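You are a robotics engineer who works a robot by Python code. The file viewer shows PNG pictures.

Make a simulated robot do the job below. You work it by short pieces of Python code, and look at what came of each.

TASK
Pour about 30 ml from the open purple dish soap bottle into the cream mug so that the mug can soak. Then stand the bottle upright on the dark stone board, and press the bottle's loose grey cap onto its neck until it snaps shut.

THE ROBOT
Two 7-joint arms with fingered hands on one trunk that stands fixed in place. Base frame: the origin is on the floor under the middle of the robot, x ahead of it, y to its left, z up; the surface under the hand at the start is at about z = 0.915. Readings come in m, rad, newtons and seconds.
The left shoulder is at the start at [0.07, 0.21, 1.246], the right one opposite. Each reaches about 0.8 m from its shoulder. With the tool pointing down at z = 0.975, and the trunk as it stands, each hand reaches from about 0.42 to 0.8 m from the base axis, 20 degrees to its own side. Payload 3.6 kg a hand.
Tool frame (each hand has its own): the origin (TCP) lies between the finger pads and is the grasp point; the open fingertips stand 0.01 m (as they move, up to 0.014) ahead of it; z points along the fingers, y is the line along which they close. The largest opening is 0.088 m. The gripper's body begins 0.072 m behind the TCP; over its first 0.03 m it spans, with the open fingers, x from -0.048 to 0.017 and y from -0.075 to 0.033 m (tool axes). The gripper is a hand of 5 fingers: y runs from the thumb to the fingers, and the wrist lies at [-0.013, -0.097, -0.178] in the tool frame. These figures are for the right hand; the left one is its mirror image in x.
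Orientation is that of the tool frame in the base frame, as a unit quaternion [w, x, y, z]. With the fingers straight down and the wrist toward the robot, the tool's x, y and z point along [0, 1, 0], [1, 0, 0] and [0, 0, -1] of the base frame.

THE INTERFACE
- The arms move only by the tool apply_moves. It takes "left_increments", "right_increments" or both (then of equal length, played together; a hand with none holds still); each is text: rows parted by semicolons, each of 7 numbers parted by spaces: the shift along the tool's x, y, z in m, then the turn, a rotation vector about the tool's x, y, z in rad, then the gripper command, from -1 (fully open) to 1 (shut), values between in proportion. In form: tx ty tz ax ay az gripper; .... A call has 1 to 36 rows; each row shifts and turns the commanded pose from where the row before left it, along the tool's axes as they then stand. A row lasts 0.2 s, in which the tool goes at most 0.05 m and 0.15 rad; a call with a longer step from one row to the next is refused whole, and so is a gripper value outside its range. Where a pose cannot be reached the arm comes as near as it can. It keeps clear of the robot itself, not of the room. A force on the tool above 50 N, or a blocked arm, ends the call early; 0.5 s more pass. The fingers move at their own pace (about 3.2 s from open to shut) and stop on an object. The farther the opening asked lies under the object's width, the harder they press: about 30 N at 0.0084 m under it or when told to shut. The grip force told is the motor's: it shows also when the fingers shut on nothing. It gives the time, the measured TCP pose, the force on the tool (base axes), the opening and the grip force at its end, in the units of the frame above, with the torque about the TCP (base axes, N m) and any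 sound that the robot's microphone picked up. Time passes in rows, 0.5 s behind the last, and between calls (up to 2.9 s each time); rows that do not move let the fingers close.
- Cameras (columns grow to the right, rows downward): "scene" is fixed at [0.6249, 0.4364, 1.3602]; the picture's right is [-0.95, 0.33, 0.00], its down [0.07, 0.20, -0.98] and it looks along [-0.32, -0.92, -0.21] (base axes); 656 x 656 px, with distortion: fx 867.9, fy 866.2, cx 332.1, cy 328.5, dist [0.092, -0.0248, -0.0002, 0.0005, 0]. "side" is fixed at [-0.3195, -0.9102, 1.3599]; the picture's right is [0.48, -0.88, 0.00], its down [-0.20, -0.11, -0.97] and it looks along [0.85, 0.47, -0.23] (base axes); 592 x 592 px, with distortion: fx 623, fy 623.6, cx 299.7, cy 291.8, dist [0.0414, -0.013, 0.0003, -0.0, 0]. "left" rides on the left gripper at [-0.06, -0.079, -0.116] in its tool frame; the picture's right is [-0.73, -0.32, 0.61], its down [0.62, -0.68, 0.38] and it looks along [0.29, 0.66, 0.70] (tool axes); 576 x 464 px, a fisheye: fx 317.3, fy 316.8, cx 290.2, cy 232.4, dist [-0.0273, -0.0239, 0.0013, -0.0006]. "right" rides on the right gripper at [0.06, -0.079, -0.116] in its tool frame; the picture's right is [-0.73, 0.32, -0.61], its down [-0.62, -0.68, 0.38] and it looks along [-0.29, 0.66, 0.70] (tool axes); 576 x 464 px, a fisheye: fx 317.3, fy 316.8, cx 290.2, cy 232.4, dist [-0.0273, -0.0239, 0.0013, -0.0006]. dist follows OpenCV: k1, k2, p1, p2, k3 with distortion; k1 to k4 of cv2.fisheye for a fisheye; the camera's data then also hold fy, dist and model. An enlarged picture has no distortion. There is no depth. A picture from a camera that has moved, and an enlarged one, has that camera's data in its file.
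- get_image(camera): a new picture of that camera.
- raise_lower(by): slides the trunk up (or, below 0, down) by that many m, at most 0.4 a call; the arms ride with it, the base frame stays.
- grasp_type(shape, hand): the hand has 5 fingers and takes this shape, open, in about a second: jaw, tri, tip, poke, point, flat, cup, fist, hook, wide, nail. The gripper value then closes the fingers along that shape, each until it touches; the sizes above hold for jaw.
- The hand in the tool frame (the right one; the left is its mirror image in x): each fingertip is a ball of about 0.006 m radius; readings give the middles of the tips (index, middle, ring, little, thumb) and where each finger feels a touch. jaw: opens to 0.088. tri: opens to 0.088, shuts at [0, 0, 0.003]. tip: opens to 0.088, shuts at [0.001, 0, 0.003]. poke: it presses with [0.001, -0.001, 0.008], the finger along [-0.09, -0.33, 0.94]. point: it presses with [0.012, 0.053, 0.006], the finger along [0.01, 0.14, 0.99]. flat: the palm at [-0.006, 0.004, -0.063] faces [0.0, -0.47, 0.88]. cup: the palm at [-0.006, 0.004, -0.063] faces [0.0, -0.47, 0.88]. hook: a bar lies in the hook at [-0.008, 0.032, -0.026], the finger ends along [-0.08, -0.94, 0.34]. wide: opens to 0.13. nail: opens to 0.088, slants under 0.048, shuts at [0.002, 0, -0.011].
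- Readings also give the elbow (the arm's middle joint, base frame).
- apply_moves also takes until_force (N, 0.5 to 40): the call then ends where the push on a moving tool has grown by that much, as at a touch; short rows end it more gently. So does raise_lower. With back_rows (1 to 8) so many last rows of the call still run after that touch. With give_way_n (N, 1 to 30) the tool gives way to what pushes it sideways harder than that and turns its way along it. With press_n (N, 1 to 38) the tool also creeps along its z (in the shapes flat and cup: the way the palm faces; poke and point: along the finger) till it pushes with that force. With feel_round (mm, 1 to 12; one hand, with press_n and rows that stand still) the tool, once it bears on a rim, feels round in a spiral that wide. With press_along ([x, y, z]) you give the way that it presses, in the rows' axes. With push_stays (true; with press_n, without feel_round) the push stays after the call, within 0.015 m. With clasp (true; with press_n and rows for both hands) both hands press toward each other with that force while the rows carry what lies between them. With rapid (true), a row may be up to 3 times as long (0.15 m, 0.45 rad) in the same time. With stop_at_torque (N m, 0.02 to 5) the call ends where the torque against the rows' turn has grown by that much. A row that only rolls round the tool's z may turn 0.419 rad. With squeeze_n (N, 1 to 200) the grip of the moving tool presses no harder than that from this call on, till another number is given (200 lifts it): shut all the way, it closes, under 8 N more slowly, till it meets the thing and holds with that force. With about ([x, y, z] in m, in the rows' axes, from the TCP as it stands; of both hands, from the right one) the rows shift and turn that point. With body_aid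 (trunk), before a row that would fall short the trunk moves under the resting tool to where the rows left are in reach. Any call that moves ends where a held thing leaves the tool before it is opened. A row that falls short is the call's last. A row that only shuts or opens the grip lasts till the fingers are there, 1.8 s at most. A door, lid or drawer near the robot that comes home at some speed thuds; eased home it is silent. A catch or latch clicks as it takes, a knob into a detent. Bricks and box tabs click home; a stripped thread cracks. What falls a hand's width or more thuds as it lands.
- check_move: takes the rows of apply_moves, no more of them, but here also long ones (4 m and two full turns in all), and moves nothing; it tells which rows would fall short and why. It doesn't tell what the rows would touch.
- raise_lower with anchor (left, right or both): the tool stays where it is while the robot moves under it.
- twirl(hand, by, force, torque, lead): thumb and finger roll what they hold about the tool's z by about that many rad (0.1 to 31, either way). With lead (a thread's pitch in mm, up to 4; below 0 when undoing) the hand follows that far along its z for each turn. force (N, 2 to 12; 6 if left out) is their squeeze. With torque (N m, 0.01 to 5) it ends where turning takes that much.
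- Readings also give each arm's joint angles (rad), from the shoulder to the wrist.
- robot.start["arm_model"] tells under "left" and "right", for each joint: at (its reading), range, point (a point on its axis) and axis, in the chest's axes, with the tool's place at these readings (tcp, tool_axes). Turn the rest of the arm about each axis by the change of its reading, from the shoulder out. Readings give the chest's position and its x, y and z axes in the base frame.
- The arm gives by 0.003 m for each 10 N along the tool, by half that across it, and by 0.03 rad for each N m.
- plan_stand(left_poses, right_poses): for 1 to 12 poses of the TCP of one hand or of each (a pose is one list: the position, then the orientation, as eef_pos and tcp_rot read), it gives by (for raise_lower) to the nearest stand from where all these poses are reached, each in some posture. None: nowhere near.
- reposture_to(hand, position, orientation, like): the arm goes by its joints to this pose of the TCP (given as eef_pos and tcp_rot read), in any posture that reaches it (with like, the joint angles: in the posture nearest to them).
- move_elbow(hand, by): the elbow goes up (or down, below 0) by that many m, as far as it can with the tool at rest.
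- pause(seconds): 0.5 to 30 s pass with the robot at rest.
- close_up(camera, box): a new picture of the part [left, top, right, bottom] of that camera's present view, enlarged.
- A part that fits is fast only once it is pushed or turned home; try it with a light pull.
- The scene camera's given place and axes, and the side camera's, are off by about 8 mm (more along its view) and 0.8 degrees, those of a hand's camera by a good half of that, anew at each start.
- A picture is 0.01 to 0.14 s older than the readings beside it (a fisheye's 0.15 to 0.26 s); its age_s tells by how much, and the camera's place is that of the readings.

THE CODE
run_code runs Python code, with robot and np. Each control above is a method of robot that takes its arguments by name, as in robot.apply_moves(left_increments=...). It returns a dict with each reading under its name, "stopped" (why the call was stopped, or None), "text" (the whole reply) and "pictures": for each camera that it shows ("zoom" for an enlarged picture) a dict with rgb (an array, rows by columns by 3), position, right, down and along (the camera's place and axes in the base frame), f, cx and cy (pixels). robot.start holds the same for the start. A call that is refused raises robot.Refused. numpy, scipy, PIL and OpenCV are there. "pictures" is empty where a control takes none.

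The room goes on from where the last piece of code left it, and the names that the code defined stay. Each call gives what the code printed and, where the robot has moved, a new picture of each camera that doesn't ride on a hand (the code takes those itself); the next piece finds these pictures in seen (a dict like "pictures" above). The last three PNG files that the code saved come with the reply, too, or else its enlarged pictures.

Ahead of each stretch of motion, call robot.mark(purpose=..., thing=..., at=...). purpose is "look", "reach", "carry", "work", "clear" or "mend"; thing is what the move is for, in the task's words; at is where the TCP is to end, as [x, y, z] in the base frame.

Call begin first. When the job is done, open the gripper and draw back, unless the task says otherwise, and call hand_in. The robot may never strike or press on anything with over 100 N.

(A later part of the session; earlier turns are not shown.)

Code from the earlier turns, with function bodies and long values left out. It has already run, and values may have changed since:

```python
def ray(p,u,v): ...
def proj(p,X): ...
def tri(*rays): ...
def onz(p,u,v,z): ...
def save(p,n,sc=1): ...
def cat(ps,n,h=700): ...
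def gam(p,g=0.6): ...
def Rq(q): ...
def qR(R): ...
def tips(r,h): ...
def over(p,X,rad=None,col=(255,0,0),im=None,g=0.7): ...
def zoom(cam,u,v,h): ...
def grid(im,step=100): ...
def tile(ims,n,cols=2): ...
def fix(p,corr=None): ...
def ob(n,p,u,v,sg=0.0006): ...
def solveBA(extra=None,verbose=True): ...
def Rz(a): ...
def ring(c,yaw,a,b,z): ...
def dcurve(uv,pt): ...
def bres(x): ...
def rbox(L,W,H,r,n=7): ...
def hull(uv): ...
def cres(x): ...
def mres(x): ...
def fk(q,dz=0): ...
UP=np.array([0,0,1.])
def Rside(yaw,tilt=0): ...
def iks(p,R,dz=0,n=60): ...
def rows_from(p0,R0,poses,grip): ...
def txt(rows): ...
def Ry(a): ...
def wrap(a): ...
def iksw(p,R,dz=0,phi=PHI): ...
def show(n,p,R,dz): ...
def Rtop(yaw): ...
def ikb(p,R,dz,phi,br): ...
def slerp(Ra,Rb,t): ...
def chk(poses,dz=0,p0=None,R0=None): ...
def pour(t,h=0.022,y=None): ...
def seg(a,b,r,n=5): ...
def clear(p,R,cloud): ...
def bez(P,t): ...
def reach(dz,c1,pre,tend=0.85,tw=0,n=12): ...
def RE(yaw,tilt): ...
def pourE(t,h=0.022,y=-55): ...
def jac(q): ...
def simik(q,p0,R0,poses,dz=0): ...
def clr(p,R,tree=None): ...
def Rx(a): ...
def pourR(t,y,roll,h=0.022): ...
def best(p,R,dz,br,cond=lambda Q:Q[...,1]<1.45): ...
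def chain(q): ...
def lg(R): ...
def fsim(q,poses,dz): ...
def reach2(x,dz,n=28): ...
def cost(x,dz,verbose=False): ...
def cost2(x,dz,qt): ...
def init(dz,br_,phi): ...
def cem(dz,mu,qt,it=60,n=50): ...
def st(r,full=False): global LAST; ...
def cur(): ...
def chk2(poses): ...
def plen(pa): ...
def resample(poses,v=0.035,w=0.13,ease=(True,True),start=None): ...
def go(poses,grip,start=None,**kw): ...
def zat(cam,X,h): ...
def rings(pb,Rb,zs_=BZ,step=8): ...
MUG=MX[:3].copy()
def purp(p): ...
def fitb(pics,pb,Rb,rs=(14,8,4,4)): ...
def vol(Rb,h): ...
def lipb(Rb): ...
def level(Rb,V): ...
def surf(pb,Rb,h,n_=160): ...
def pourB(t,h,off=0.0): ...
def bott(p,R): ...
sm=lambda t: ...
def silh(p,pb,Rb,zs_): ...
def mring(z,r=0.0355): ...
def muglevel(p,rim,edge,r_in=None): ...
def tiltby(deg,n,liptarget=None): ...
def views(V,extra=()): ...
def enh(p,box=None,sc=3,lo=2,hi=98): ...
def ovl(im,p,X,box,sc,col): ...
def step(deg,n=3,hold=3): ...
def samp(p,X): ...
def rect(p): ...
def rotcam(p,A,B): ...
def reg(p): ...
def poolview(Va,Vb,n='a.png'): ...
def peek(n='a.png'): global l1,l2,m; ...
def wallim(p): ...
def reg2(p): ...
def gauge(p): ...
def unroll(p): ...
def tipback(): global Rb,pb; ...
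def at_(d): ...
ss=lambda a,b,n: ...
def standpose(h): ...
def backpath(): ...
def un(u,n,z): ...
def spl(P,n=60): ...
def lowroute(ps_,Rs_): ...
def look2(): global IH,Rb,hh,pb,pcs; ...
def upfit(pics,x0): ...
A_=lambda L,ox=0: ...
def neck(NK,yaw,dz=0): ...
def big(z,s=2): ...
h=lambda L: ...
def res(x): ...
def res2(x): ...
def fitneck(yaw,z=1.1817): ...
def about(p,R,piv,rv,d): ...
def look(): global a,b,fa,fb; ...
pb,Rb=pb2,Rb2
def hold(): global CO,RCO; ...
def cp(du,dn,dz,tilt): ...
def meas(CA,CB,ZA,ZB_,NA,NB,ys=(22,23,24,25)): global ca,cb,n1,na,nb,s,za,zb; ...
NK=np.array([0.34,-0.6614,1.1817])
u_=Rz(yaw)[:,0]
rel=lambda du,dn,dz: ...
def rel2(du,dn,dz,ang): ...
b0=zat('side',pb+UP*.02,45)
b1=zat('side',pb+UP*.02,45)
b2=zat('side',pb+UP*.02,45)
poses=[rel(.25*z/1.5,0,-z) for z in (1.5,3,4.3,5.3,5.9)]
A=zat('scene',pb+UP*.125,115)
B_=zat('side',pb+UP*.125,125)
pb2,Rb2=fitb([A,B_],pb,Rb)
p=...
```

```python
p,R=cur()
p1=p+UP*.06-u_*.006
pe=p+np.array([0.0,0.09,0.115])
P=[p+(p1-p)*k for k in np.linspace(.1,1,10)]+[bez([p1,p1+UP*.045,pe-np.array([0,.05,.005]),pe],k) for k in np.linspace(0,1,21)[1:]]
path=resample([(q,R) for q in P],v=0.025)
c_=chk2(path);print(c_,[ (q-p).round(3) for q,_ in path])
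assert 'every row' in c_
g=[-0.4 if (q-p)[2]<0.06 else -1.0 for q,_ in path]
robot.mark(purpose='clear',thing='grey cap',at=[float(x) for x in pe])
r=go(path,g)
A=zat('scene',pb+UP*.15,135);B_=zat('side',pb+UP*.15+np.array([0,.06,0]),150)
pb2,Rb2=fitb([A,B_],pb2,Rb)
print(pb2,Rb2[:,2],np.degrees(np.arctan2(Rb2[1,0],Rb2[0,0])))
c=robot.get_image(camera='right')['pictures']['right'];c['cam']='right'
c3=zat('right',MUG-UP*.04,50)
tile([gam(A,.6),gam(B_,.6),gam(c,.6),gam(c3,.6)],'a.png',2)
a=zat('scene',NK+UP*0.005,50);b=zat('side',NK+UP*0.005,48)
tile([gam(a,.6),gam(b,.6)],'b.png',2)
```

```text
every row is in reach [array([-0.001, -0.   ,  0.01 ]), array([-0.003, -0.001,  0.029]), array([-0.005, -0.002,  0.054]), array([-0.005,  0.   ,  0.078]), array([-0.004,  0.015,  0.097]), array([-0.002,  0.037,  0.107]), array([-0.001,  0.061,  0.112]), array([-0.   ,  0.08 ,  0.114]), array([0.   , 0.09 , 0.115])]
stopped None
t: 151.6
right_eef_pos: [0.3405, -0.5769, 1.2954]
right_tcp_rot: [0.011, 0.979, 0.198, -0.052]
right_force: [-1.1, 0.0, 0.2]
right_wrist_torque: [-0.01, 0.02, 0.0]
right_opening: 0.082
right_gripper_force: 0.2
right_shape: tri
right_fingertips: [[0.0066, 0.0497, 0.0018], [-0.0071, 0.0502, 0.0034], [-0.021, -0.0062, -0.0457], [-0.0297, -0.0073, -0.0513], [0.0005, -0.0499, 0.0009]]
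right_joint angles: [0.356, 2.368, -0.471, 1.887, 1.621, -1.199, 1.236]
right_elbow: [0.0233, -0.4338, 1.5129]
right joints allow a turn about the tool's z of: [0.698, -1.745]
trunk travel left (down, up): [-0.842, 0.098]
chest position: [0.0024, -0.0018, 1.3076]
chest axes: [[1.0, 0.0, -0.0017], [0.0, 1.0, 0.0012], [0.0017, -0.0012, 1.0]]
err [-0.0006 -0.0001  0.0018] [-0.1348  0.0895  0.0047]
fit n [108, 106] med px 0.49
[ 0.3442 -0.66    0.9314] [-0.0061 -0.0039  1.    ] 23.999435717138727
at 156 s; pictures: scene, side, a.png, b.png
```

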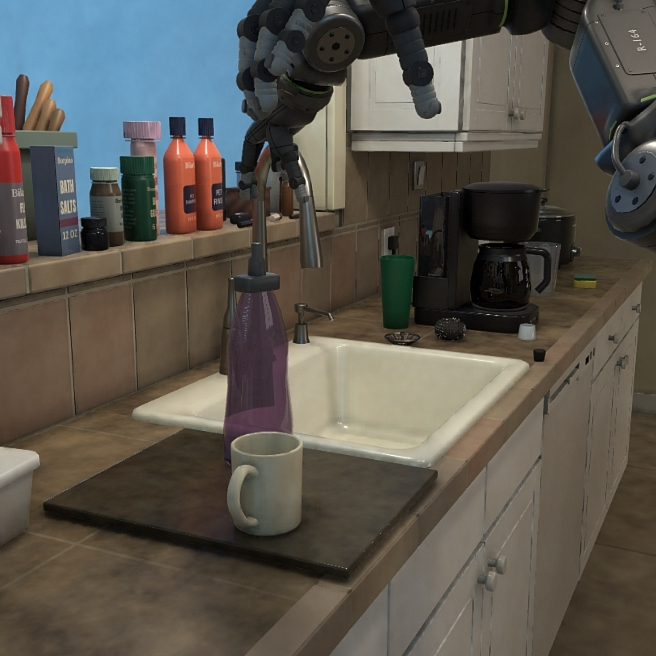

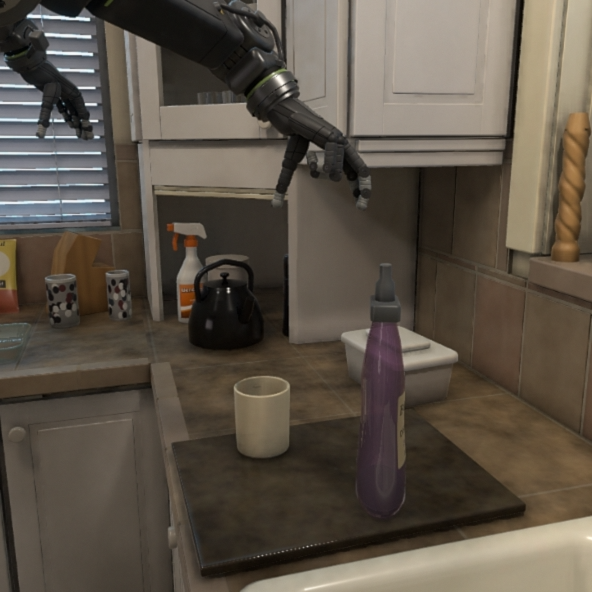

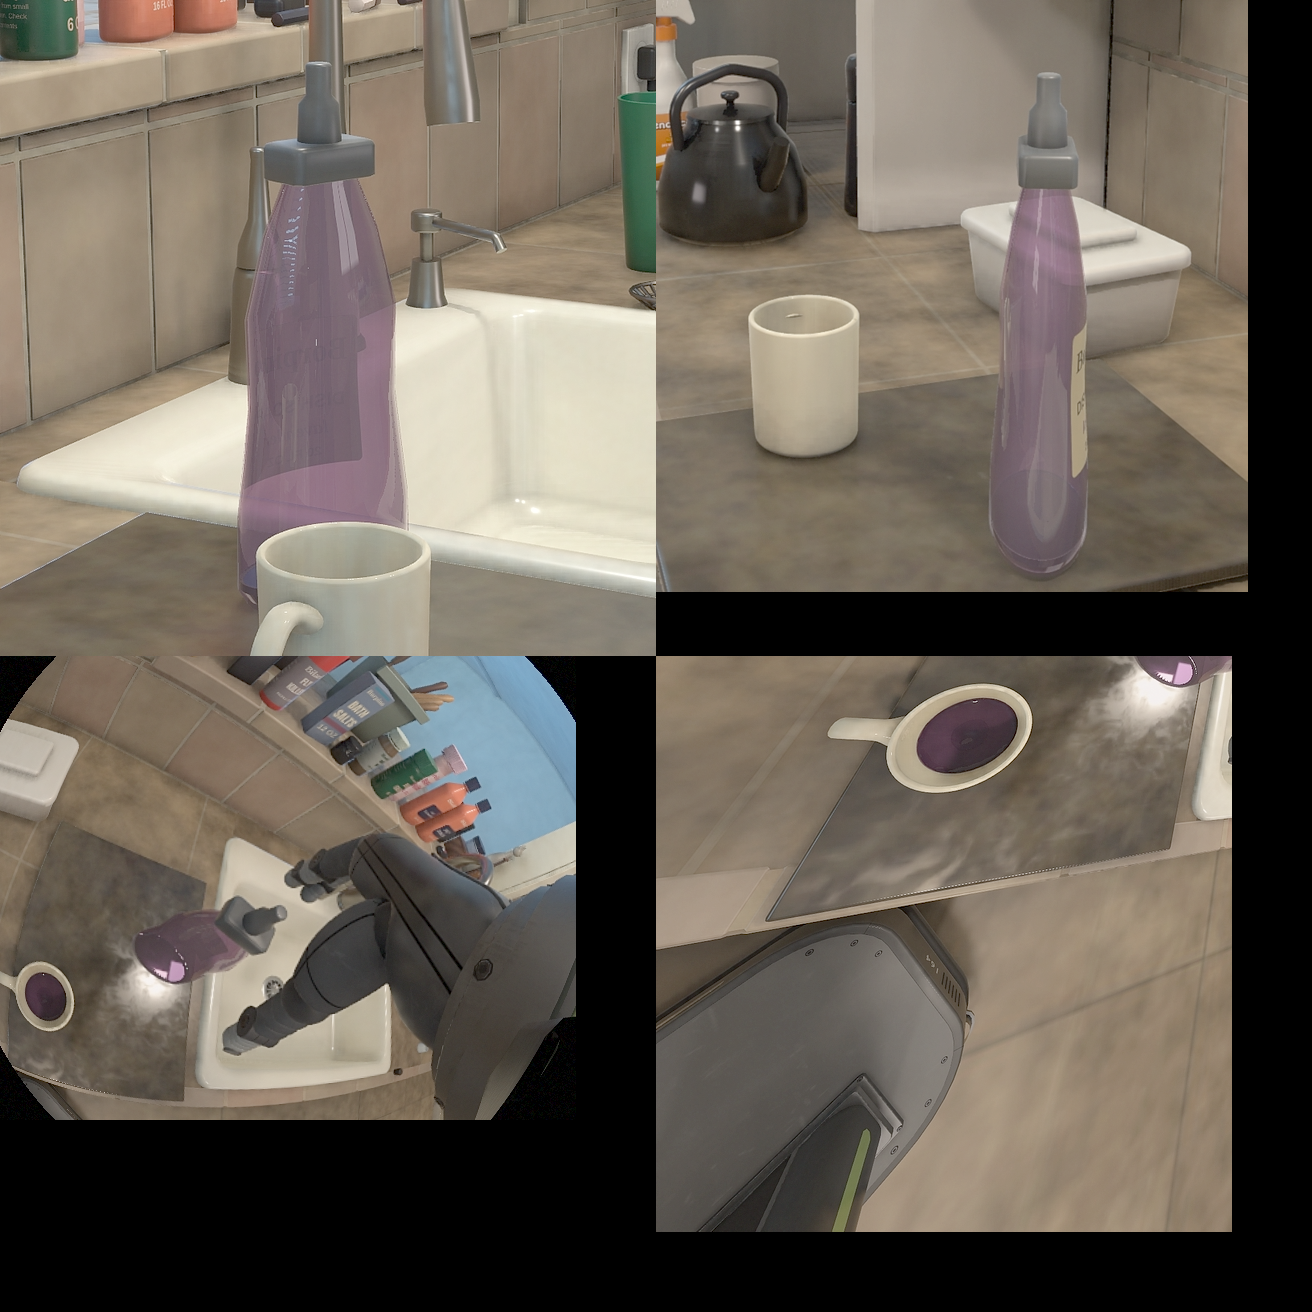

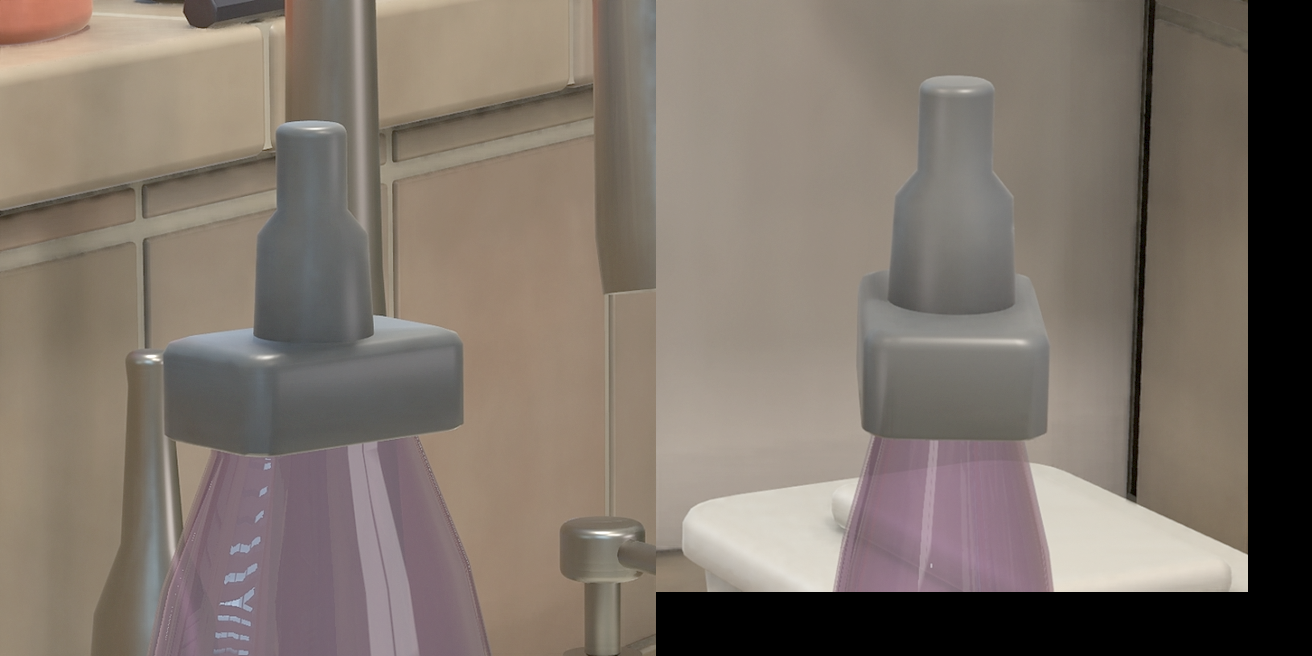

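Request:
hand_in()

```text
Handed in.
```

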